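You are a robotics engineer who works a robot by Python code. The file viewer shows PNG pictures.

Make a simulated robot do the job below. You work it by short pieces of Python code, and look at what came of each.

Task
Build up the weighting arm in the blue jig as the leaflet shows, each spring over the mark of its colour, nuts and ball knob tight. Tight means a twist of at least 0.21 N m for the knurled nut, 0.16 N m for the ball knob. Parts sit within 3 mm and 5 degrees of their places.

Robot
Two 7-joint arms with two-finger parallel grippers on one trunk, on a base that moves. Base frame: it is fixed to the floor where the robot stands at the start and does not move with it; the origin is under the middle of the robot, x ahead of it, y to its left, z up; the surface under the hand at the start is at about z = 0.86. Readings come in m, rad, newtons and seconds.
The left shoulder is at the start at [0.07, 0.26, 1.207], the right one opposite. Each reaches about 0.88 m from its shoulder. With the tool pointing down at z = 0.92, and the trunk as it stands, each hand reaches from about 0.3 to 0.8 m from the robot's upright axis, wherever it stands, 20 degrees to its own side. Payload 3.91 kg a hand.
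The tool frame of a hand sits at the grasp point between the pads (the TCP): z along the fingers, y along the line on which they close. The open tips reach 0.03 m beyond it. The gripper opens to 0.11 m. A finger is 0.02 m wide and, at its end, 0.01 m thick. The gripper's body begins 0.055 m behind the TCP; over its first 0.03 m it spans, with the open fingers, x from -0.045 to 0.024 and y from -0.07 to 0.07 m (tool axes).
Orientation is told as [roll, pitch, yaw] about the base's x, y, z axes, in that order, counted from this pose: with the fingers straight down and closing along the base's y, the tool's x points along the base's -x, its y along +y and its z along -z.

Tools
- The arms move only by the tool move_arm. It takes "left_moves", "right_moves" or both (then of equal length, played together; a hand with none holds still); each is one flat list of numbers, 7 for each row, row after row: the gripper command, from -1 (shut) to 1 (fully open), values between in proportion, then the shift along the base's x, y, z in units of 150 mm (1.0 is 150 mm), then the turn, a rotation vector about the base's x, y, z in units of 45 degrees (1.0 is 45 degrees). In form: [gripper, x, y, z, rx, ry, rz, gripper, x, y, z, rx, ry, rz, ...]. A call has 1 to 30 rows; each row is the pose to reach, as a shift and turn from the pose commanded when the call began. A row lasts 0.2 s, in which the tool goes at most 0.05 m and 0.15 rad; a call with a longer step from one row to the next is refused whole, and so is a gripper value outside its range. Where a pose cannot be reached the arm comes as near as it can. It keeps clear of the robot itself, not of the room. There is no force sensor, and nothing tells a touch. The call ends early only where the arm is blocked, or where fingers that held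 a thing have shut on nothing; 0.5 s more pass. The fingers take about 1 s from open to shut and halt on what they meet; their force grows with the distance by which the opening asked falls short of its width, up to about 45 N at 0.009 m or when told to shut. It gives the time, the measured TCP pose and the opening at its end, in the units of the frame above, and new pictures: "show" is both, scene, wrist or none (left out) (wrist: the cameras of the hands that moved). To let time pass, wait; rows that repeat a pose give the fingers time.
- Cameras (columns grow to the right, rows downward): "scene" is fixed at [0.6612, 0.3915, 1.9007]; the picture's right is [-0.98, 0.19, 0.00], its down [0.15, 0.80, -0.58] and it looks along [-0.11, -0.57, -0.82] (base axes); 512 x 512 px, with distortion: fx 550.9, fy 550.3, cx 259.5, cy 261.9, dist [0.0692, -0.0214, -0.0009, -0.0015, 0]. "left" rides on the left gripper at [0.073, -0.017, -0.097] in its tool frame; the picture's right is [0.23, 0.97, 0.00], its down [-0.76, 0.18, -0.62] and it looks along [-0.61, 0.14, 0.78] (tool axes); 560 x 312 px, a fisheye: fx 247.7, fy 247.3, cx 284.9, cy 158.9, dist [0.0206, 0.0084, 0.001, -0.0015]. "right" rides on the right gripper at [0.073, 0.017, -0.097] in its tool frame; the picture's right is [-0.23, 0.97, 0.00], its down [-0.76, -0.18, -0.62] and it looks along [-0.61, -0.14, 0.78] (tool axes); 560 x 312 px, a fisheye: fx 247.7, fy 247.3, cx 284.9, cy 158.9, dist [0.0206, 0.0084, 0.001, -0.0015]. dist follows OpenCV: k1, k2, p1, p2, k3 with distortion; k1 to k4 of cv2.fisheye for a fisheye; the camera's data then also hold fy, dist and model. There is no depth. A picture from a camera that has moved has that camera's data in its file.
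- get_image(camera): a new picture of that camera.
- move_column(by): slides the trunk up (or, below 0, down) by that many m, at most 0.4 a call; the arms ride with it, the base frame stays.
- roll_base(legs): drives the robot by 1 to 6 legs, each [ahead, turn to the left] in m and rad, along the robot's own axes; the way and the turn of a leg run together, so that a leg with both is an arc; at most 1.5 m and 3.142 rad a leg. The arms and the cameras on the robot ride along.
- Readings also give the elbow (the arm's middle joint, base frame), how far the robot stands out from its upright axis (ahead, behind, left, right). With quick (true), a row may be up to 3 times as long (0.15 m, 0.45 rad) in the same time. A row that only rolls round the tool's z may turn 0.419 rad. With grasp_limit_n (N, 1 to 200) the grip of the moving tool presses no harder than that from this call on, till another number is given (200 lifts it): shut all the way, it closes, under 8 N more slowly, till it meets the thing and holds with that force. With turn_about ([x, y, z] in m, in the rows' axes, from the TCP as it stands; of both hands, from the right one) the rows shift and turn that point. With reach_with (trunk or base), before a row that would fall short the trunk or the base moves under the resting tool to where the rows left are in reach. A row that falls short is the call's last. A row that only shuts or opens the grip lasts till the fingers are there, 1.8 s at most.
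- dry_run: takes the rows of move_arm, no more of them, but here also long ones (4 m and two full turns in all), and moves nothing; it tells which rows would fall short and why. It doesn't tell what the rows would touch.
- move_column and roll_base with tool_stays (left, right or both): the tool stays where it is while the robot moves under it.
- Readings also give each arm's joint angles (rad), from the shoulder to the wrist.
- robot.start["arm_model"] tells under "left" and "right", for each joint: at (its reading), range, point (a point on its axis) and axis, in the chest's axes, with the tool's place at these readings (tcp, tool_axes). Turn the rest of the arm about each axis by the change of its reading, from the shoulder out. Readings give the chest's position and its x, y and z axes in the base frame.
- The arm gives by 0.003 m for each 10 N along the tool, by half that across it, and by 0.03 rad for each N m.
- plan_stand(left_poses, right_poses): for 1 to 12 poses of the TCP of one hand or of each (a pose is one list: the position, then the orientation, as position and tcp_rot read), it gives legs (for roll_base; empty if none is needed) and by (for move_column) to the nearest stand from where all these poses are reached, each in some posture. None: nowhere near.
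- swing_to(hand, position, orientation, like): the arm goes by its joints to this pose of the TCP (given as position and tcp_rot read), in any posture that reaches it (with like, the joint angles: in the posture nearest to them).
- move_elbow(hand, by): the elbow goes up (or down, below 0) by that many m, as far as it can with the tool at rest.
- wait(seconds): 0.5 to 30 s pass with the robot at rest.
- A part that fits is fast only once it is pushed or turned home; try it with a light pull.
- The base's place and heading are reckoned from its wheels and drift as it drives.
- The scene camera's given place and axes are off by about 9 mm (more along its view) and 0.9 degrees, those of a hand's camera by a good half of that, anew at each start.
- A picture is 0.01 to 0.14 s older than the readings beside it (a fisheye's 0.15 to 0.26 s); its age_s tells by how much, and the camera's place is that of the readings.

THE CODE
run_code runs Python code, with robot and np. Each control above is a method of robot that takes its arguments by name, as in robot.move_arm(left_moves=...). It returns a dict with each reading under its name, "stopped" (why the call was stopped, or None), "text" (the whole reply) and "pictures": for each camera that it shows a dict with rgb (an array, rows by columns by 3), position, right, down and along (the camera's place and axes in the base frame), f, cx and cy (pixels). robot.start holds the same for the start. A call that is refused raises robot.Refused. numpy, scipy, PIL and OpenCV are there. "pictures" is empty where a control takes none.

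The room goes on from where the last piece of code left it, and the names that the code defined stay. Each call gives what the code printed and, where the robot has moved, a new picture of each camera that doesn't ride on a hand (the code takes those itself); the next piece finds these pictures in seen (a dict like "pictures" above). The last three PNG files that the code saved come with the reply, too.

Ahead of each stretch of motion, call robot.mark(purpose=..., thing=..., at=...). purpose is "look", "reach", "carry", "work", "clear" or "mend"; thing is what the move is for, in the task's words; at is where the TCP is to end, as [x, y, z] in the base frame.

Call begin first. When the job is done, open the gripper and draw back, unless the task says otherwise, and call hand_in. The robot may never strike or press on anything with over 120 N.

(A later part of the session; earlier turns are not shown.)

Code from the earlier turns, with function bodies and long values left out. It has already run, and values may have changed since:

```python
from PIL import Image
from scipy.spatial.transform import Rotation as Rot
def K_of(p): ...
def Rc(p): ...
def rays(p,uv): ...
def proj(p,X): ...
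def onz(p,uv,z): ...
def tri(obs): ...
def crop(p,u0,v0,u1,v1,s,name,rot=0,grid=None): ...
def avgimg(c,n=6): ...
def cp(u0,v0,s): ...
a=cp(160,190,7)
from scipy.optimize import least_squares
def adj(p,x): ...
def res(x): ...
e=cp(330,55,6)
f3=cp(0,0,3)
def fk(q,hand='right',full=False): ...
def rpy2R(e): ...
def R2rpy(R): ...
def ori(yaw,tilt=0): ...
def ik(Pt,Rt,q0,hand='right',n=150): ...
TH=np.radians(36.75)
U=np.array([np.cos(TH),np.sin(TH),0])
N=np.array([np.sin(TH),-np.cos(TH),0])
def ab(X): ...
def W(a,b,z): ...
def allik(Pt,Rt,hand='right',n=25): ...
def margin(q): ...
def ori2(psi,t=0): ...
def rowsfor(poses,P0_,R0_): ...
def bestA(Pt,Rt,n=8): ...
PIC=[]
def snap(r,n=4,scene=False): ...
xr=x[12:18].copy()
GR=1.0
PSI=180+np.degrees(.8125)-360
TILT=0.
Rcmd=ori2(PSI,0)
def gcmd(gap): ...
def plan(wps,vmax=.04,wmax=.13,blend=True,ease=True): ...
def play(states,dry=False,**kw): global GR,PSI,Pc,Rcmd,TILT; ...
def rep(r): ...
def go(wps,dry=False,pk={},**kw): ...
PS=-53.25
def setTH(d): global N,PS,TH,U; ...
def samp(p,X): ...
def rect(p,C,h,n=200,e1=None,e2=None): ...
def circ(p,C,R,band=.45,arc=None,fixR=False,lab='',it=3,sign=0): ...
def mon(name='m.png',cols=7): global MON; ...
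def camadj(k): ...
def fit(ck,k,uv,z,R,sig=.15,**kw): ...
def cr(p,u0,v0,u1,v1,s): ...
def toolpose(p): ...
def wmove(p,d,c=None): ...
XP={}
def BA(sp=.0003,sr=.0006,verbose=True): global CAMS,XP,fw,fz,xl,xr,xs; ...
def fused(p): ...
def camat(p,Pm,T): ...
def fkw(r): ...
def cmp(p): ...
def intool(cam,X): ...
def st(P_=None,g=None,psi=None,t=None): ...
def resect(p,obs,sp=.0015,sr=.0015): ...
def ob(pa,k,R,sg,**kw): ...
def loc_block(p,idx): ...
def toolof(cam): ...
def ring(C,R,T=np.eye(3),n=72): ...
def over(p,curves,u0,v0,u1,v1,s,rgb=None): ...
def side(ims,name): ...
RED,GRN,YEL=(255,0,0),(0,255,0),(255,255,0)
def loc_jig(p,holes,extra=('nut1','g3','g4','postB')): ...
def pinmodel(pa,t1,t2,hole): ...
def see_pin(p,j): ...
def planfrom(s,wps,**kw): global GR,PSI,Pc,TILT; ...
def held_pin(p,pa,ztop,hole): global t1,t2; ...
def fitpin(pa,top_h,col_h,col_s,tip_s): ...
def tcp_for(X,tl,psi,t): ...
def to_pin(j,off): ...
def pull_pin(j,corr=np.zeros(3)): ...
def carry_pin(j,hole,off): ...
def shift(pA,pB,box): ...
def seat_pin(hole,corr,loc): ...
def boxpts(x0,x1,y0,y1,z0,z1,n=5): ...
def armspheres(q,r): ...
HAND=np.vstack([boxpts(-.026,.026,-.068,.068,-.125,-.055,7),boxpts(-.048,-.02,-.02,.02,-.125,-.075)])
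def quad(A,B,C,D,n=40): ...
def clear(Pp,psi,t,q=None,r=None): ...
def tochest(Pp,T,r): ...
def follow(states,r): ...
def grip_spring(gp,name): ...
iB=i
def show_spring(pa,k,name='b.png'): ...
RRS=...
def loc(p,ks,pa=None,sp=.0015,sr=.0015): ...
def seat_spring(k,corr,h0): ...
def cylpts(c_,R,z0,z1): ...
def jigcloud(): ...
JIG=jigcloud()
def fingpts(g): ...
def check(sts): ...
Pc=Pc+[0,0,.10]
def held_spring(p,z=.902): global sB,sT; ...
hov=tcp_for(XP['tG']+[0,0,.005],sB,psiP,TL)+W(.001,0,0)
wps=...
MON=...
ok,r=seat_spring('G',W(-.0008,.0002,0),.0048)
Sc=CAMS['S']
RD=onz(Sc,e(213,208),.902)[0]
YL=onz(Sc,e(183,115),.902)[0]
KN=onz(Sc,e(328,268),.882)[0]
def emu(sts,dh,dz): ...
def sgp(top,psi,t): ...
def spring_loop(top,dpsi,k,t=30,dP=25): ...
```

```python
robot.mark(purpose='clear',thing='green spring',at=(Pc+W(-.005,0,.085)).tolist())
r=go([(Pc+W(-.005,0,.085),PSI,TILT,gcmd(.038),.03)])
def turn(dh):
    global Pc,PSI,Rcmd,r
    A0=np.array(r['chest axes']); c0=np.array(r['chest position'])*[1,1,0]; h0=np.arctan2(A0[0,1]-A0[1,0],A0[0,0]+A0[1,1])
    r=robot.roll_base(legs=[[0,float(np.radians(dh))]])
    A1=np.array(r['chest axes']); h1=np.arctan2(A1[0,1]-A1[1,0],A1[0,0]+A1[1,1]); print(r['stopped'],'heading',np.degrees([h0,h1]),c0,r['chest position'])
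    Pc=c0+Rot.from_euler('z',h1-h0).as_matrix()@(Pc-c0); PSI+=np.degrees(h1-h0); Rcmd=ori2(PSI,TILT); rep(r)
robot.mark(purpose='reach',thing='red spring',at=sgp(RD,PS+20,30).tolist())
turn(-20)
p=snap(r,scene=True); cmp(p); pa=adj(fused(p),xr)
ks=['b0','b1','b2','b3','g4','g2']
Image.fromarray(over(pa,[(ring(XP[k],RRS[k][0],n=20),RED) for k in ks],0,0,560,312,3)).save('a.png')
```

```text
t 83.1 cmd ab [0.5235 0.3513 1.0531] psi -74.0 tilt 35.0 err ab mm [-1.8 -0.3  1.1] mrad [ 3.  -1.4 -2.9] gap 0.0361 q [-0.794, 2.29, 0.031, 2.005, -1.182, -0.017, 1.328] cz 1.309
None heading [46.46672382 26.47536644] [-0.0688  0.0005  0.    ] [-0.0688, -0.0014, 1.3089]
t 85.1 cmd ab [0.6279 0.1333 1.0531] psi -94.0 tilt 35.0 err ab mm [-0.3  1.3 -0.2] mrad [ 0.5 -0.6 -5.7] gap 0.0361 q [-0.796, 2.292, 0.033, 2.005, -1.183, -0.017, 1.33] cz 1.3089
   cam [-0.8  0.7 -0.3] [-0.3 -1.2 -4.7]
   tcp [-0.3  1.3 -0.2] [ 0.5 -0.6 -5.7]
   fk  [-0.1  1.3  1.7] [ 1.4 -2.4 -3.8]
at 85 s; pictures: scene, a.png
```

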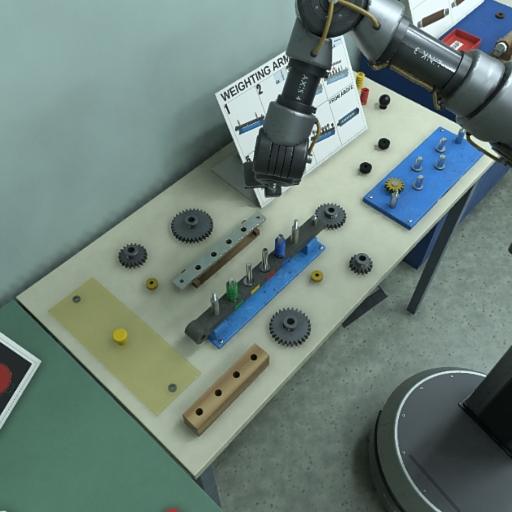

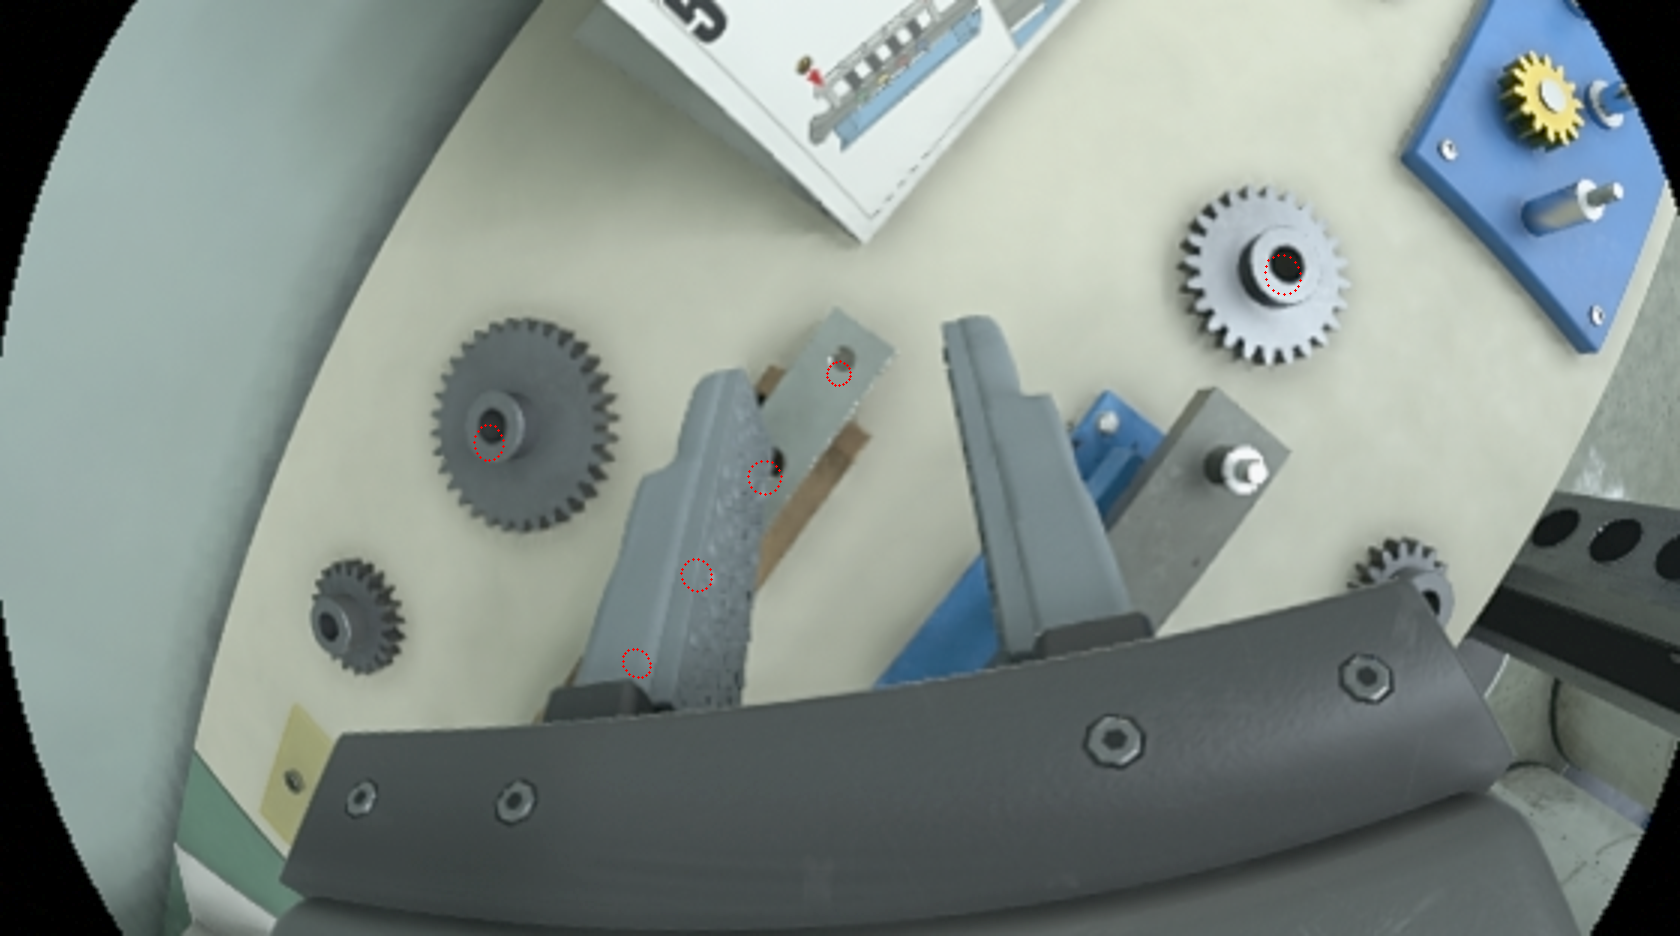

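```python
XP['red'],XP['yel'],XP['knob']=RD,YL,KN
BC=np.array([-.0688,0,0])
def reframe(pa,obs):
    A=np.array([XP[k] for k,uv in obs]); B=np.array([circ(pa,onz(pa,uv,XP[k][2])[0],RRS[k][0],**RRS[k][2])[0] for k,uv in obs]); MON.clear()
    def tr(v,X): return BC+(X-BC)@Rot.from_euler('z',v[2]).as_matrix().T+[v[0],v[1],0]
    o=least_squares(lambda v:np.r_[((tr(v,A)-B)/.0008).ravel(),v[:2]/.0005],[0,0,0],x_scale=.001); v=o.x; print('drift',v,((tr(v,A)-B)*1e3).round(1))
    rotworld(v)
def rotworld(v):
    for k in XP: XP[k]=BC+Rot.from_euler('z',v[2]).as_matrix()@(XP[k]-BC)+[v[0],v[1],0]
    for k in CAMS: CAMS[k]=wmove(CAMS[k],np.array([v[0],v[1],0,0,0,v[2]]),BC)
    setTH(np.degrees(TH+v[2]))
reframe(pa,[('b0',f3(843,359)),('g4',f3(1287,263)),('g2',f3(492,426))])
TL=30; psiR=PS+20; zz=ori2(psiR,TL)[:,2]; gp=sgp(XP['red'],psiR,TL); g=gcmd(.04)
wps=[(W(.63,-.05,1.055),PS-15,32,g),(W(.63,-.33,1.03),psiR-5,TL,g),(gp-zz*.12,psiR,TL,g),(gp-zz*.07,psiR,TL,g,.025)]
if check(plan(wps+[(gp,psiR,TL,g)])):
    robot.mark(purpose='reach',thing='red spring',at=gp.tolist())
    r=go(wps); p=snap(r,scene=True); cmp(p); pa=adj(fused(p),xr)
    edge=np.array([W(*q) for q in np.linspace([.676,-.34,.858],[.828,-.345,1.125],40)])
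    Image.fromarray(over(pa,[(ring(XP[k],.011,n=30),GRN) for k in ['red','yel','knob']]+[(edge,RED)],0,0,560,312,3)).save('a.png')
```

```text
drift [ 1.49016066e-04 -9.32838381e-05 -8.29182677e-03] [[-0.3 -0.2  0. ]
 [-0.3  0.1  0. ]
 [ 0.3  0.3  0. ]]
{'leaf': 0.025, 'wall': 0.136, 'cab': 0.008, 'low': 0.932, 'armleaf': 0.086} jig body 0.086 fingers 0.079 end q [ 1.68  2.4  -2.55  0.87 -0.17  0.53 -1.54] ikerr 0.0002 20
every row is in reach
t 89.9 cmd ab [ 0.7137 -0.4375  0.9576] psi -32.5 tilt 30.0 err ab mm [-0.8  0.4  0.5] mrad [ 2.  -2.9 -2.4] gap 0.0392 q [1.388, 2.45, -2.567, 1.124, 0.072, 0.489, -1.33] cz 1.3076
   cam [-1.1 -0.3 -0.3] [ 4.3 -3.1 -0.9]
   tcp [-0.8  0.4  0.5] [ 2.  -2.9 -2.4]
   fk  [-1.2  0.1  0.4] [ 3.4 -3.1 -1.5]
at 90 s; pictures: scene, a.png
```

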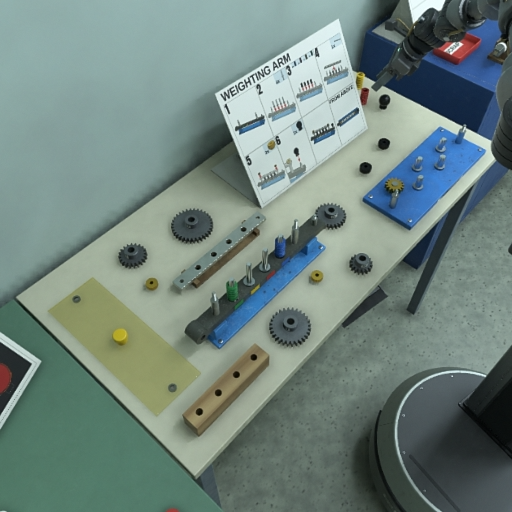

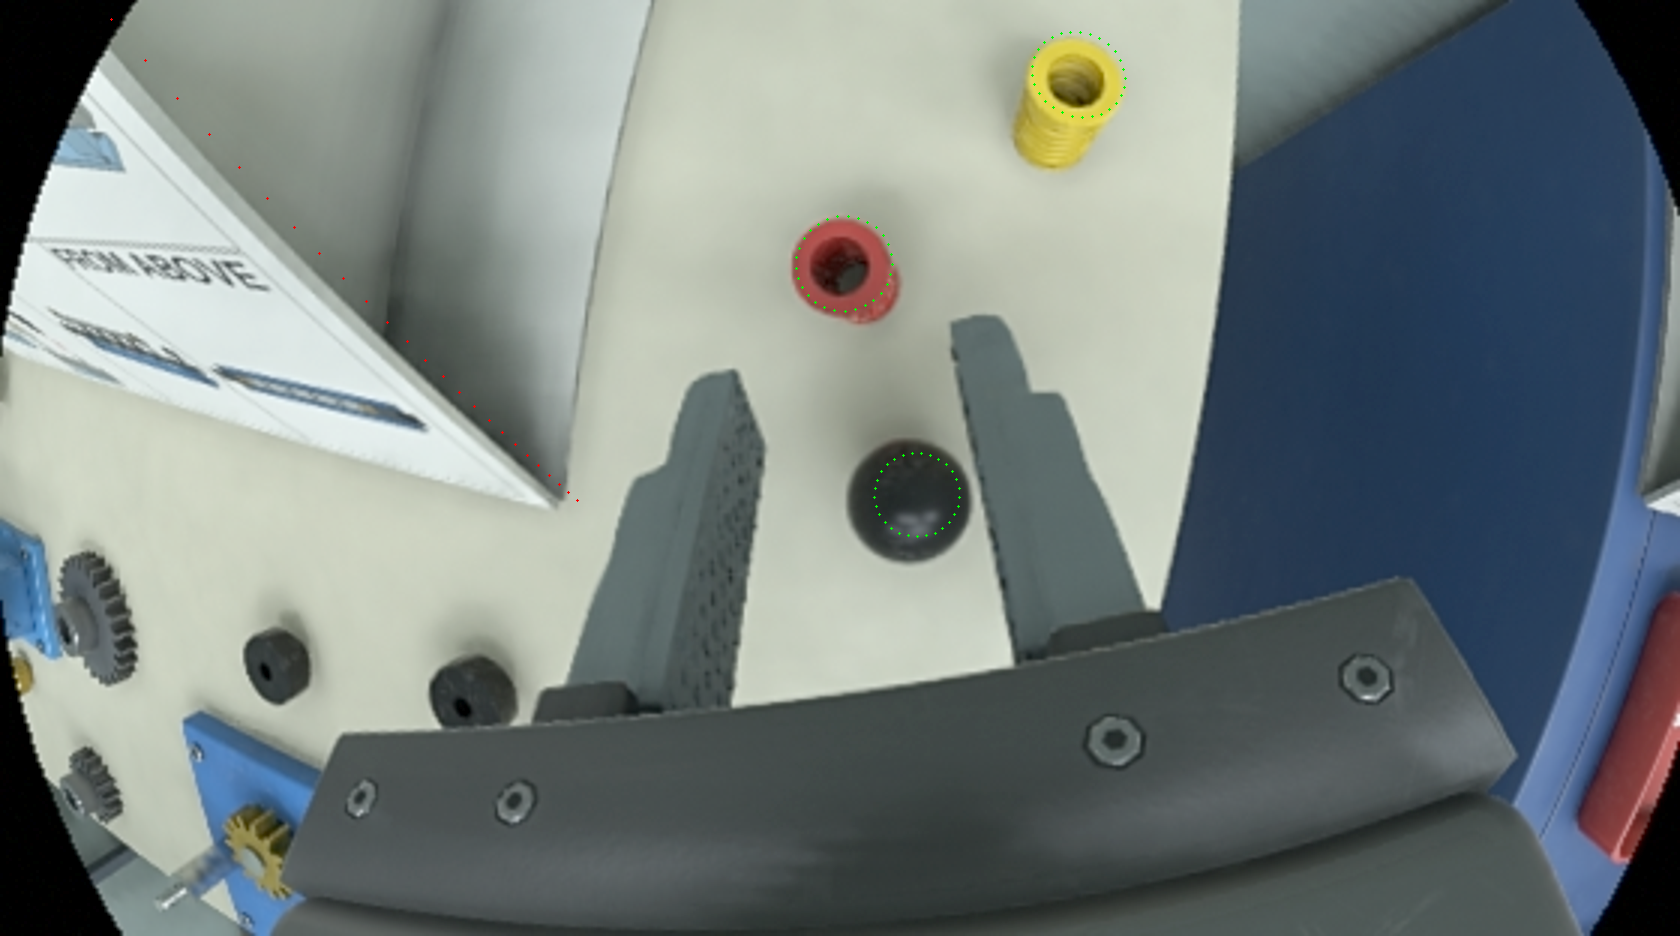

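```python
XP['red'],R1=circ(pa,onz(pa,f3(840,266),.902)[0],.0066,band=.3,sign=1); XP['yel'],R2=circ(pa,onz(pa,f3(1075,80),.902)[0],.0066,band=.3,sign=1)
C,R3=circ(pa,onz(pa,f3(909,500),.882)[0],.016,band=.15,sign=1); pK=pa; uvK=proj(pa,C)[0]
Cs,Rs=circ(CAMS['S'],onz(CAMS['S'],e(328,268),.882)[0],.016,band=.3); MON=[]
Kt,ee=tri([(pa,uvK),(CAMS['S'],e(328,269))]); XP['knob']=Kt
print(ab(XP['red']),R1,ab(XP['yel']),R2,ab(C),R3,ab(Kt),ee)
Sc=CAMS['S']; n1=np.cross(*rays(Sc,[(365.5,31.5),(485,95)]))
for uv in [f3(1650,200),f3(1610,550)]:
    d=rays(pa,uv)[0]; print('cab edge',ab(pa['position']+d*((Sc['position']-pa['position'])@n1)/(d@n1)))
gp=sgp(XP['red'],psiR,TL)+(Pc-toolof(pa)[0])
psiP=PS+25; hv=sgp(XP['tR']+[0,0,.05],psiP,TL)
def back_path(gp,psi,hv):
    zz=ori2(psi,TL)[:,2]
    return [(gp+[0,0,.055],psi,TL,-1,.025),(gp+W(-.05,0,.11),psi,TL,-1),(W(.63,-.33,1.035),PS+12,TL,-1),(W(.635,.0,1.06),PS+12,TL,-1),(hv+W(.045,-.04,.022),psiP,TL,-1),(hv+[0,0,.014],psiP,TL,-1,.028),(hv,psiP,TL,-1,.008)]
if check(plan([(gp,psiR,TL,g)]+back_path(gp,psiR,hv))):
    p=grip_spring(gp,'red spring'); r=p['r']; ok=held_spring(p); mon(); crop(p,0,0,560,312,2,'a.png')
```

```text
[ 0.75281791 -0.42204013  0.902     ] 0.006859369640378165 [ 0.80507922 -0.47030416  0.902     ] 0.006846977243329067 [ 0.69728044 -0.44489322  0.882     ] 0.016251546832575348 [ 0.69785377 -0.44473466  0.88342184] [array([-0.2, -0.4]), array([ 0.1, -0. ])]
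cab edge [ 0.85909177 -0.7349231   0.83942466]
cab edge [ 0.69883093 -0.91124284  0.70193126]
{'leaf': 0.029, 'wall': 0.136, 'cab': 0.018, 'low': 0.943, 'armleaf': 0.09} jig body 0.074 fingers 0.015 end q [-0.82  2.38  0.09  2.3  -0.82 -0.55  0.54] ikerr 0.0001 28
every row is in reach
t 92.4 cmd ab [ 0.7464 -0.4246  0.8969] psi -32.5 tilt 30.0 err ab mm [-0.4  1.   0.4] mrad [ 0.3  1.8 -3.4] gap 0.022 q [1.656, 2.386, -2.58, 0.88, -0.122, 0.524, -1.487] cz 1.3076
R 0.011271400899154932 [ 0.75292313 -0.42173481  0.902     ]
[ 0.0092  0.0001 -0.0009] [-0.0133  0.0001  0.0381]
at 92 s; pictures: scene, m.png, a.png
```

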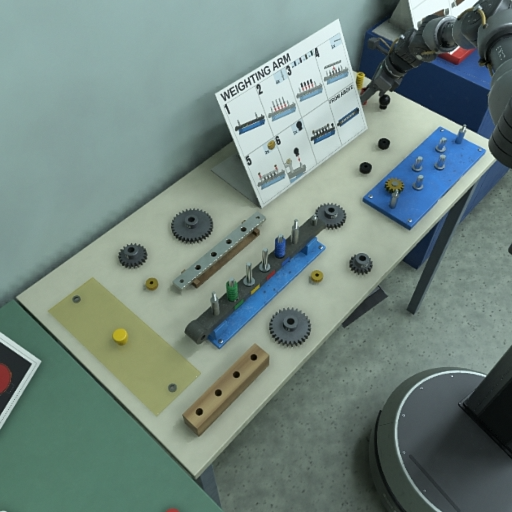

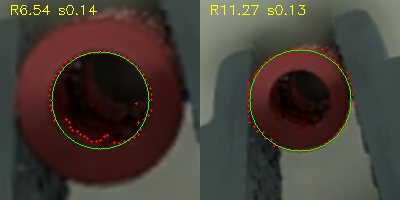

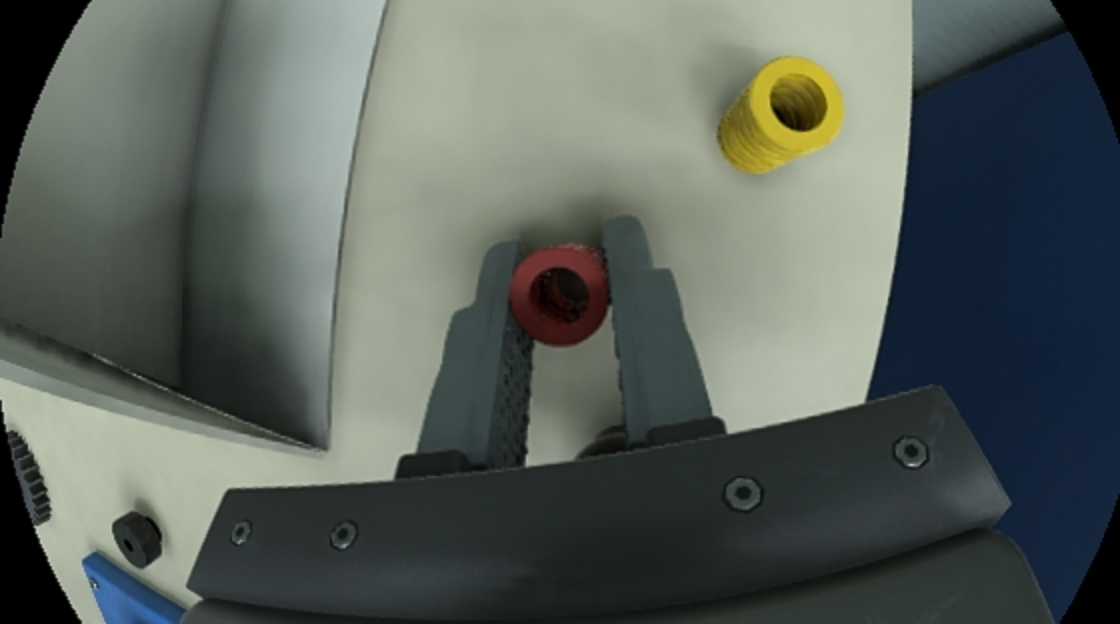

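```python
d1=rays(pK,f3(1380,78))[0][:2]; d2=rays(Sc,(365.5,31.5))[0]; t=np.linalg.solve(np.c_[d1,-d2[:2]],(Sc['position']-pK['position'])[:2]); print('cab corner',ab(Sc['position']+d2*t[1]))
hov=tcp_for(XP['tR']+[0,0,.006],sB,psiP,TL)+W(.0005,0,0)
wps=back_path(Pc,psiR,hov)
print(play(plan(wps+[(hov-[0,0,.068],psiP,TL,-1)]),dry=True))
if check(plan(wps)):
    robot.mark(purpose='carry',thing='red spring',at=(hov-[0,0,.067]).tolist())
    r=go(wps); p=snap(r,scene=True); crop(p,0,0,560,312,2,'a.png')
    pa=adj(fused(p),xr); show_spring(pa,'R')
```

```text
cab corner [ 0.92188909 -0.65488489  0.90135178]
every row is in reach
{'leaf': 0.028, 'wall': 0.136, 'cab': 0.027, 'low': 0.944, 'armleaf': 0.089} jig body 0.075 fingers 0.015 end q [-0.82  2.39  0.08  2.3  -0.82 -0.55  0.53] ikerr 0.0001 26
every row is in reach
t 98.0 cmd ab [0.5318 0.2446 1.0367] psi -27.5 tilt 30.0 err ab mm [ 0.2  0.2 -0.1] mrad [ 4.1  1.5 -4.7] gap 0.022 q [-0.826, 2.361, 0.113, 2.302, -0.852, -0.559, 0.541] cz 1.3072
bottom-pin [ 0.39 -0.32  5.7 ] true-cmd [-0.08 -0.46 -0.3 ]
at 98 s; pictures: scene, a.png, b.png
```

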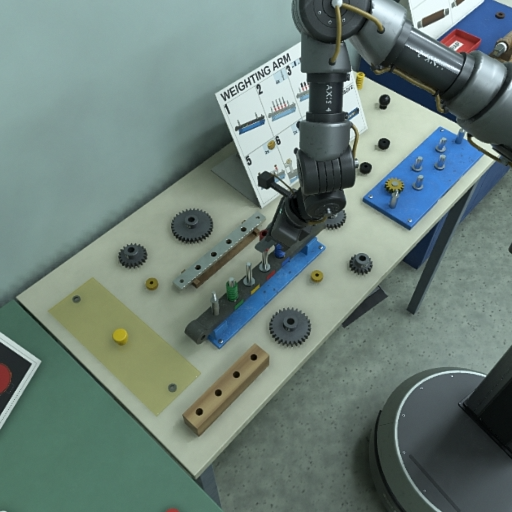

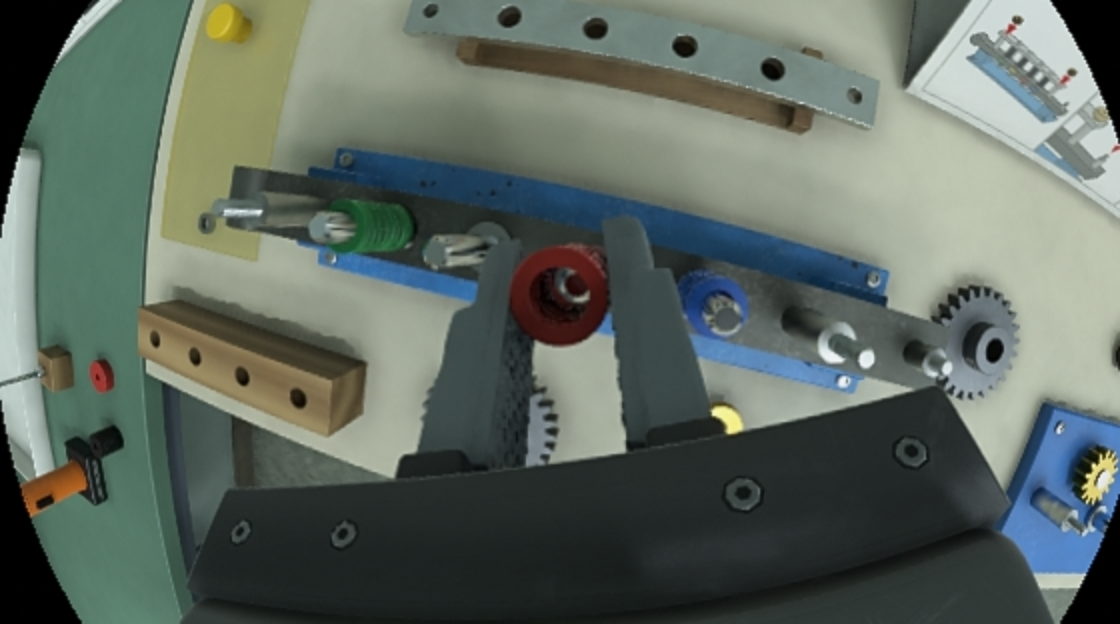

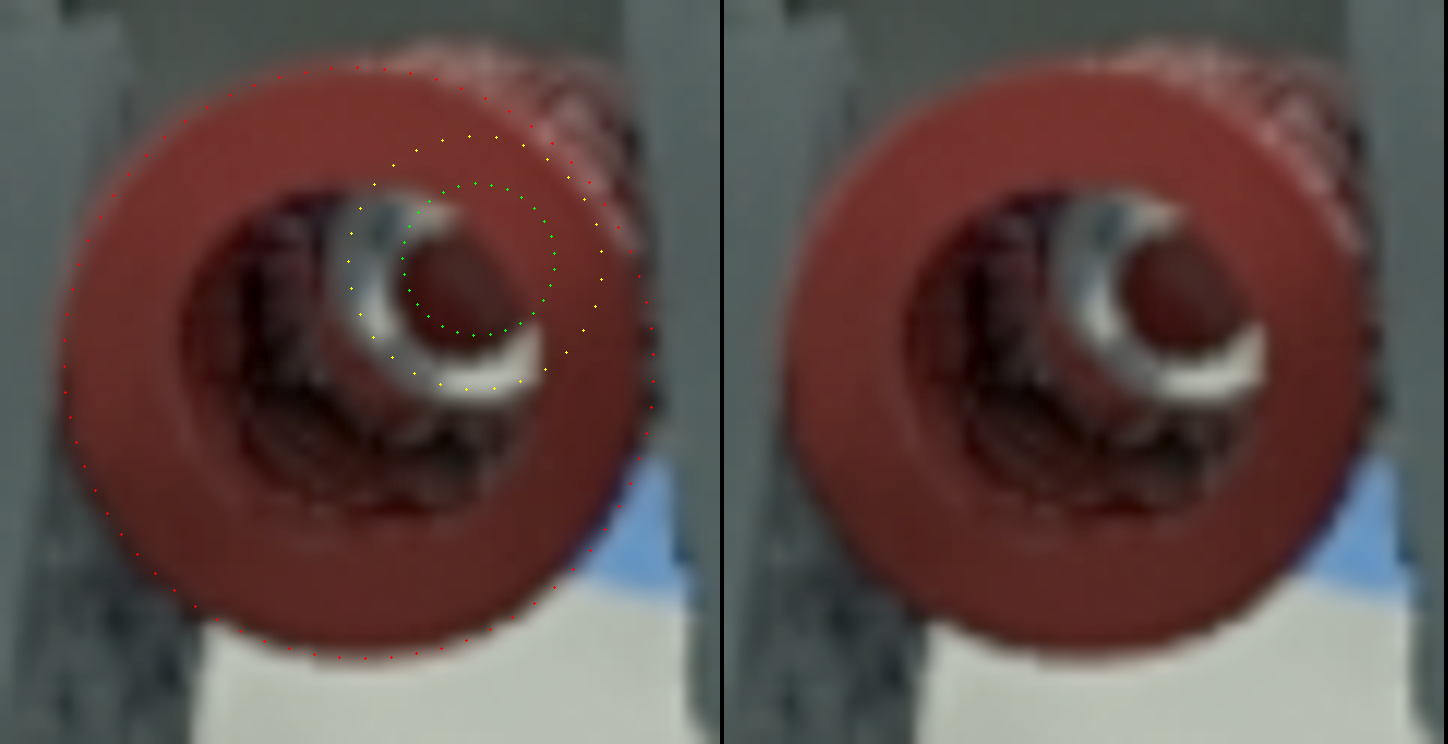

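```python
pa=loc(p,['b0','b1','b2','b3','b4','g4']); MON=[]; Pt,Tt=toolof(pa); dd=Pt+Tt@sB-XP['tR']; print(ab(dd))
jb=JIG.query(ab(Pc-[0,0,.068]+HAND@Rcmd.T))[0].min(); print('body',jb)
assert jb>.008
ok,r=seat_spring('R',W(-.0009,0,0),.0062)
if ok:
    psiY=PS-15; zz=ori2(psiY,TL)[:,2]; gp=sgp(XP['yel'],psiY,TL)
    wps=[(Pc+[0,0,.072],PSI,TL,GR,.03),(Pc+W(.045,-.04,.092),PSI,TL,g),(W(.635,0,1.06),PS+12,TL,g),(W(.63,-.33,1.035),PS+5,TL,g),(gp+W(-.07,0,.11),psiY,TL,g),(gp-zz*.055,psiY,TL,g,.025)]
    print(play(plan(wps+[(gp,psiY,TL,g)]),dry=True))
    if check(plan(wps)):
        robot.mark(purpose='reach',thing='yellow spring',at=gp.tolist())
        r=go(wps); p=snap(r,scene=True); pa=adj(fused(p),xr)
        Image.fromarray(over(pa,[(ring(XP[k],.011,n=30),GRN) for k in ['yel','knob']],0,0,560,312,2)).save('a.png')
```

```text
resect cost 8.8 d [ 1.82 -0.74  0.66] [ 0.5 -0.2 -0.9] true-cmd [ 1.74 -1.19  0.36] [ 4.7  0.9 -4.7]
resect cost 1.6 d [ 1.77 -0.82  0.82] [ 0.5 -0.6 -0.6] true-cmd [ 1.69 -1.28  0.51] [ 4.7  0.4 -4.5]
[ 0.00218404 -0.00112629  0.00652585]
body 0.01740322966454232
t 99.4 cmd ab [0.5309 0.2446 1.0185] psi -27.5 tilt 30.0 err ab mm [ 0.3 -0.1 -0.2] mrad [ 4.1  1.5 -4.7] gap 0.0221 q [-0.908, 2.316, 0.188, 2.283, -0.902, -0.6, 0.546] cz 1.3076
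lag -0.00018146683203412728 slip [0. 0.] 0.9844774007797241
R 0.011216253904009372
t 101.2 cmd ab [0.5309 0.2446 0.969 ] psi -27.5 tilt 30.0 err ab mm [ 0.5  0.9 -1.3] mrad [ 3.6  4.5 -5.2] gap 0.0366 q [-1.086, 2.314, 0.223, 2.204, -0.826, -0.686, 0.518] cz 1.3076
every row is in reach
{'leaf': 0.041, 'wall': 0.12, 'cab': 0.014, 'low': 0.979, 'armleaf': 0.082} jig body 0.021 fingers 0.001 end q [ 1.46  2.31 -2.55  0.98 -0.18  0.25 -0.81] ikerr 0.0001 26
every row is in reach
at 101 s; pictures: scene, b.png
```

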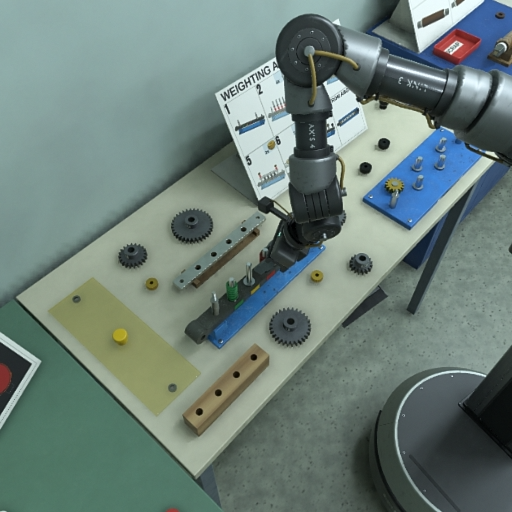

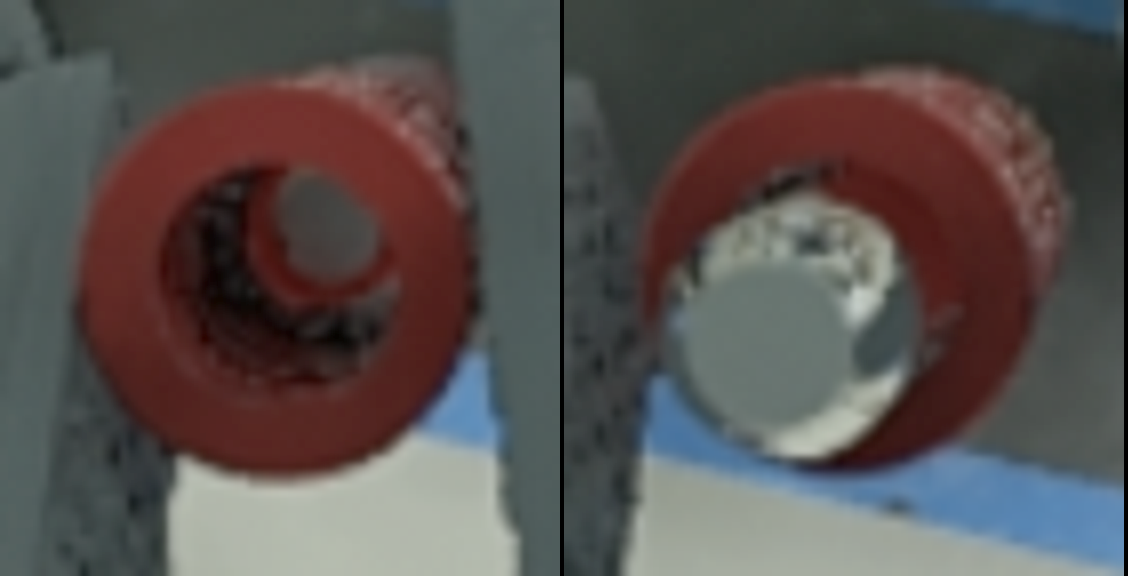

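```python
crop(PIC[-1],0,0,560,312,2,'a.png')
for gg,db in [(.0366,0),(.0366,.002),(.031,.001),(.03,0)]:
    print(gg,db,[round(JIG.query(ab(Pc+W(0,db,dz)+fingpts(gcmd(gg))@Rcmd.T))[0].min(),4) for dz in np.arange(0,.07,.01)])
X=ab(Pc+fingpts(GR)@Rcmd.T); print(X[JIG.query(X)[0].argmin()])
```

```text
0.0366 0 [np.float64(0.0021), np.float64(0.0024), np.float64(0.0045), np.float64(0.007), np.float64(0.0091), np.float64(0.0124), np.float64(0.0142), np.float64(0.021)]
0.0366 0.002 [np.float64(0.0033), np.float64(0.0035), np.float64(0.0058), np.float64(0.0058), np.float64(0.0076), np.float64(0.0108), np.float64(0.0128), np.float64(0.0201)]
0.031 0.001 [np.float64(0.0039), np.float64(0.004), np.float64(0.004), np.float64(0.004), np.float64(0.0063), np.float64(0.0089), np.float64(0.0113), np.float64(0.0192)]
0.03 0 [np.float64(0.0041), np.float64(0.0042), np.float64(0.0045), np.float64(0.0045), np.float64(0.0066), np.float64(0.0091), np.float64(0.0114), np.float64(0.0192)]
[0.53683548 0.20979689 0.9651939 ]
at 101 s; pictures: a.png
```

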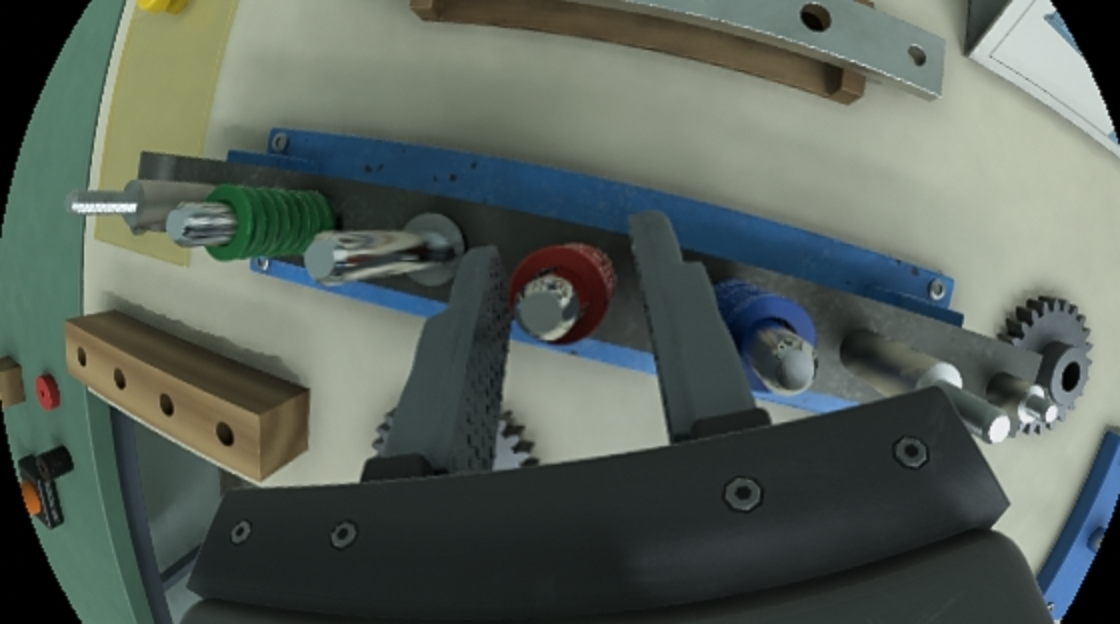

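```python
wps=[(Pc+W(0,.002,.012),PSI,TL,GR,.012),(Pc+W(0,.002,.072),PSI,TL,GR,.03)]+wps[1:]
robot.mark(purpose='reach',thing='yellow spring',at=gp.tolist())
r=go(wps); p=snap(r,scene=True); pa=adj(fused(p),xr)
Image.fromarray(over(pa,[(ring(XP[k],.011,n=30),GRN) for k in ['yel','knob']],0,0,560,312,2)).save('a.png')
```

```text
t 107.1 cmd ab [ 0.7713 -0.4612  0.9446] psi -67.5 tilt 30.0 err ab mm [-1.8  1.1  1.5] mrad [ 5.2 -0.8 -2.1] gap 0.0392 q [1.464, 2.323, -2.522, 0.99, -0.195, 0.241, -0.833] cz 1.3071
at 107 s; pictures: scene, a.png
```

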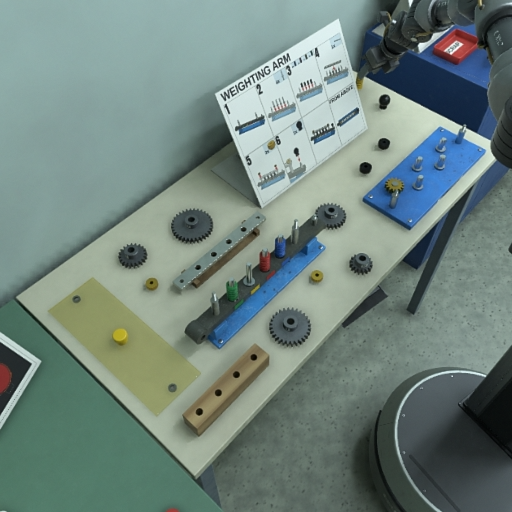

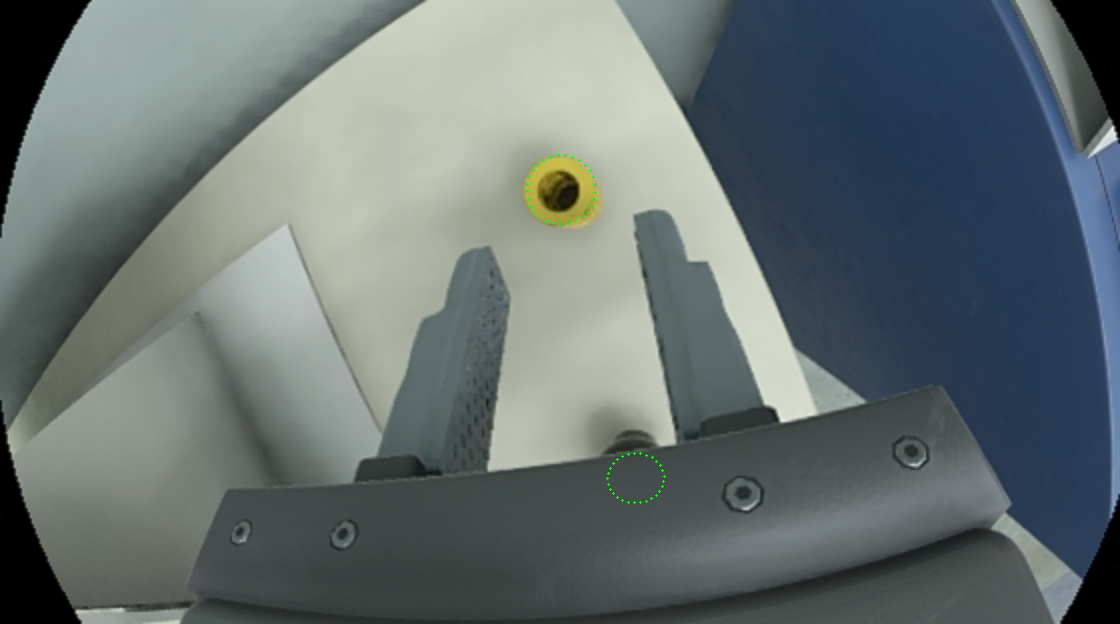

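```python
C,R=circ(pa,XP['yel'],.0066,band=.3,sign=1); gp=sgp(C,psiY,TL)+(Pc-toolof(pa)[0])
p=grip_spring(gp,'yellow spring'); r=p['r']; ok=held_spring(p); mon()
hov=tcp_for(XP['tY']+[0,0,.006],sB,psiP,TL)+W(-.001,.0008,0)
wps=back_path(Pc,psiY,hov)
txt=play(plan(wps+[(hov-[0,0,.068],psiP,TL,-1)]),dry=True); print(txt)
if ok and 'every' in txt and check(plan(wps)):
    robot.mark(purpose='carry',thing='yellow spring',at=(hov-[0,0,.067]).tolist())
    r=go(wps); p=snap(r,scene=True); crop(p,0,0,560,312,2,'a.png')
    pa=loc(p,['b0','b1','b2','b3','b4','b5']); MON=[]; show_spring(pa,'Y')
```

```text
t 109.8 cmd ab [ 0.7993 -0.4678  0.8966] psi -67.5 tilt 30.0 err ab mm [ 0.3 -0.5  0.1] mrad [-0.1 -3.5 -5.6] gap 0.0221 q [1.88, 2.248, -2.546, 0.506, -0.426, 0.354, -1.176] cz 1.3075
R 0.011182538333006548 [ 0.80546068 -0.46971385  0.902     ]
[ 0.0083  0.0002 -0.0019] [-0.0144  0.0002  0.037 ]
every row is in reach
{'leaf': 0.041, 'wall': 0.092, 'cab': 0.013, 'low': 0.943, 'armleaf': 0.068} jig body 0.083 fingers 0.015 end q [-0.88  2.47  0.17  2.16 -0.81 -0.44  0.54] ikerr 0.0001 29
every row is in reach
t 116.1 cmd ab [0.5316 0.296  1.0363] psi -27.5 tilt 30.0 err ab mm [-0.1  0.6 -1. ] mrad [ 0.5  0.9 -3.7] gap 0.022 q [-0.911, 2.388, 0.278, 2.159, -0.922, -0.45, 0.527] cz 1.3093
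resect cost 1.0 d [ 0.92 -1.43 -0.32] [ 0.1 -0.1 -0.5] true-cmd [ 0.64 -1.03 -1.21] [ 0.3 -0.7 -4.2]
resect cost 1.0 d [ 0.92 -1.43 -0.33] [ 0.1 -0.1 -0.5] true-cmd [ 0.64 -1.04 -1.22] [ 0.3 -0.7 -4.2]
bottom-pin [-0.32 -0.25  4.79] true-cmd [ 0.64 -1.04 -1.22]
at 116 s; pictures: scene, m.png, a.png, b.png
```

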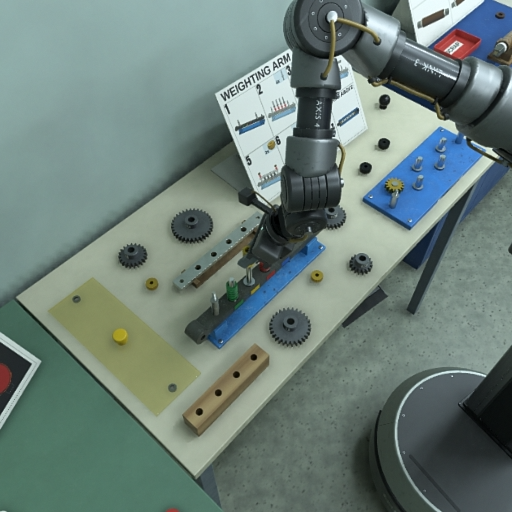

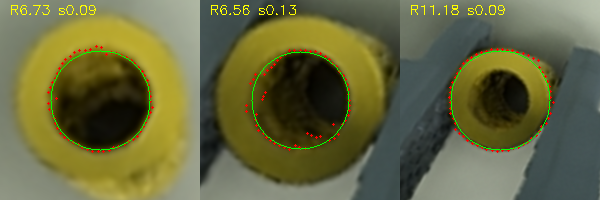

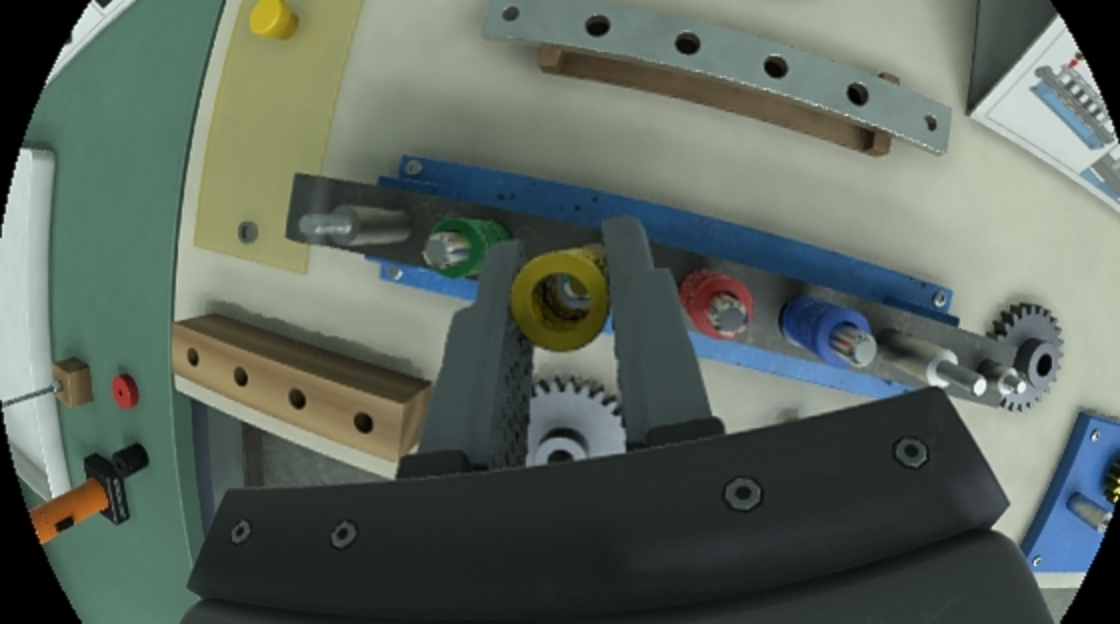

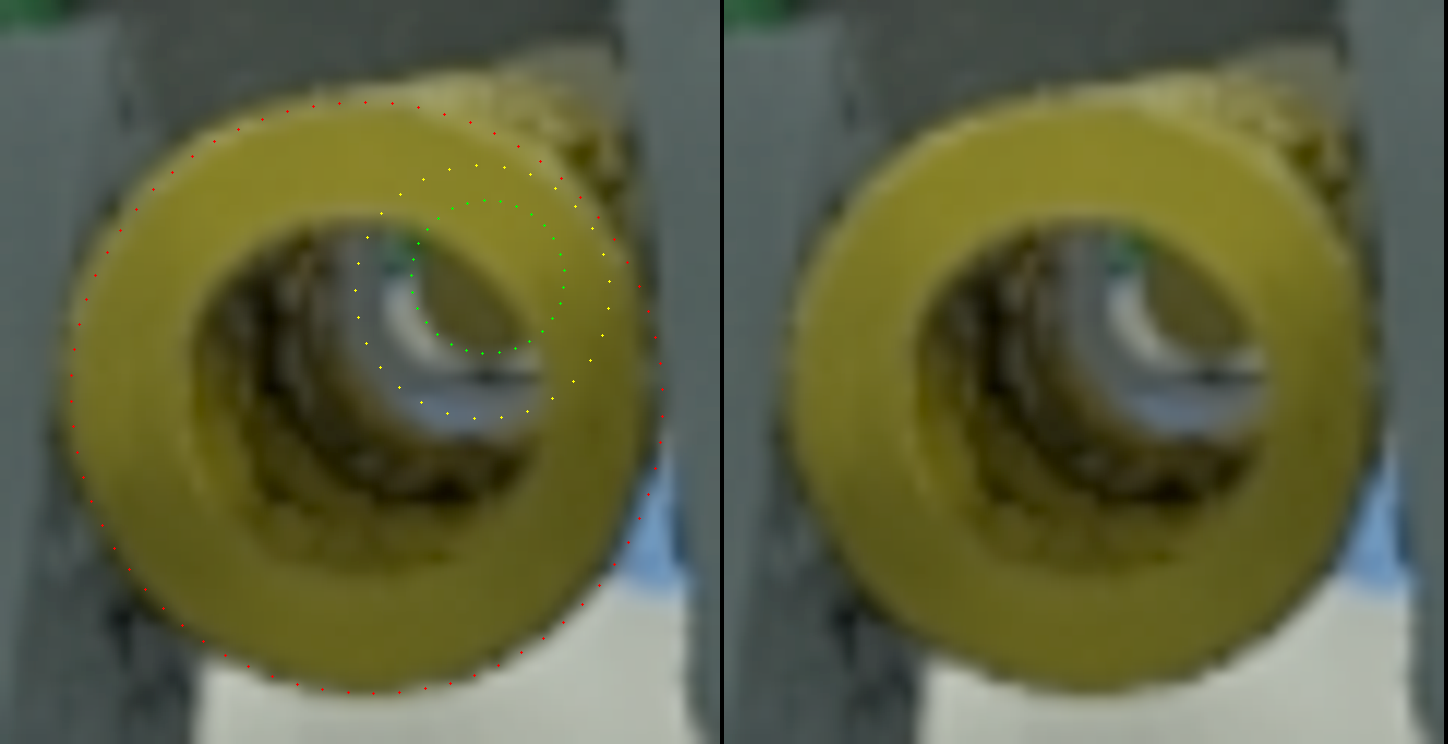

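```python
paY=pa
_g=gcmd
gcmd=lambda gap:_g(min(gap,.031))
try: ok,r=seat_spring('Y',W(.0004,0,0),.0053)
finally: gcmd=_g
BCn=(XP['b2']+XP['b3'])/2
def rectc(C,la,lb,n=60):
    c_=[C+W(sa*la,sb*lb,0) for sa,sb in [(1,1),(1,-1),(-1,-1),(-1,1),(1,1)]]
    return np.vstack([np.linspace(c_[i],c_[i+1],n if i%2==0 else 8) for i in range(4)])
cur=[(rectc(BCn,.014,.14),RED),(rectc(BCn-[0,0,.008],.014,.14),YEL)]
Image.fromarray(np.vstack([over(paY,cur,230,0,490,100,6),over(CAMS[iB],cur,100,0,360,165,6)])).save('a.png')
sc=PIC[-3]['scene']; crop(sc,280,15,360,130,11,'c.png')
```

```text
t 117.5 cmd ab [0.532 0.296 1.019] psi -27.5 tilt 30.0 err ab mm [-0.9 -0.3  0.1] mrad [ 0.5  0.9 -4.7] gap 0.0224 q [-0.963, 2.389, 0.281, 2.142, -0.901, -0.482, 0.529] cz 1.3093
lag 0.00013083681247305634 slip [0. 0.] 0.9804431200027466
R 0.011251395313575191
t 119.3 cmd ab [0.532  0.296  0.9695] psi -27.5 tilt 30.0 err ab mm [-1.3 -0.8  2.8] mrad [ 0.5  0.9 -4.7] gap 0.031 q [-1.119, 2.4, 0.298, 2.075, -0.833, -0.56, 0.52] cz 1.3093
at 119 s; pictures: scene, b.png, a.png, c.png
```

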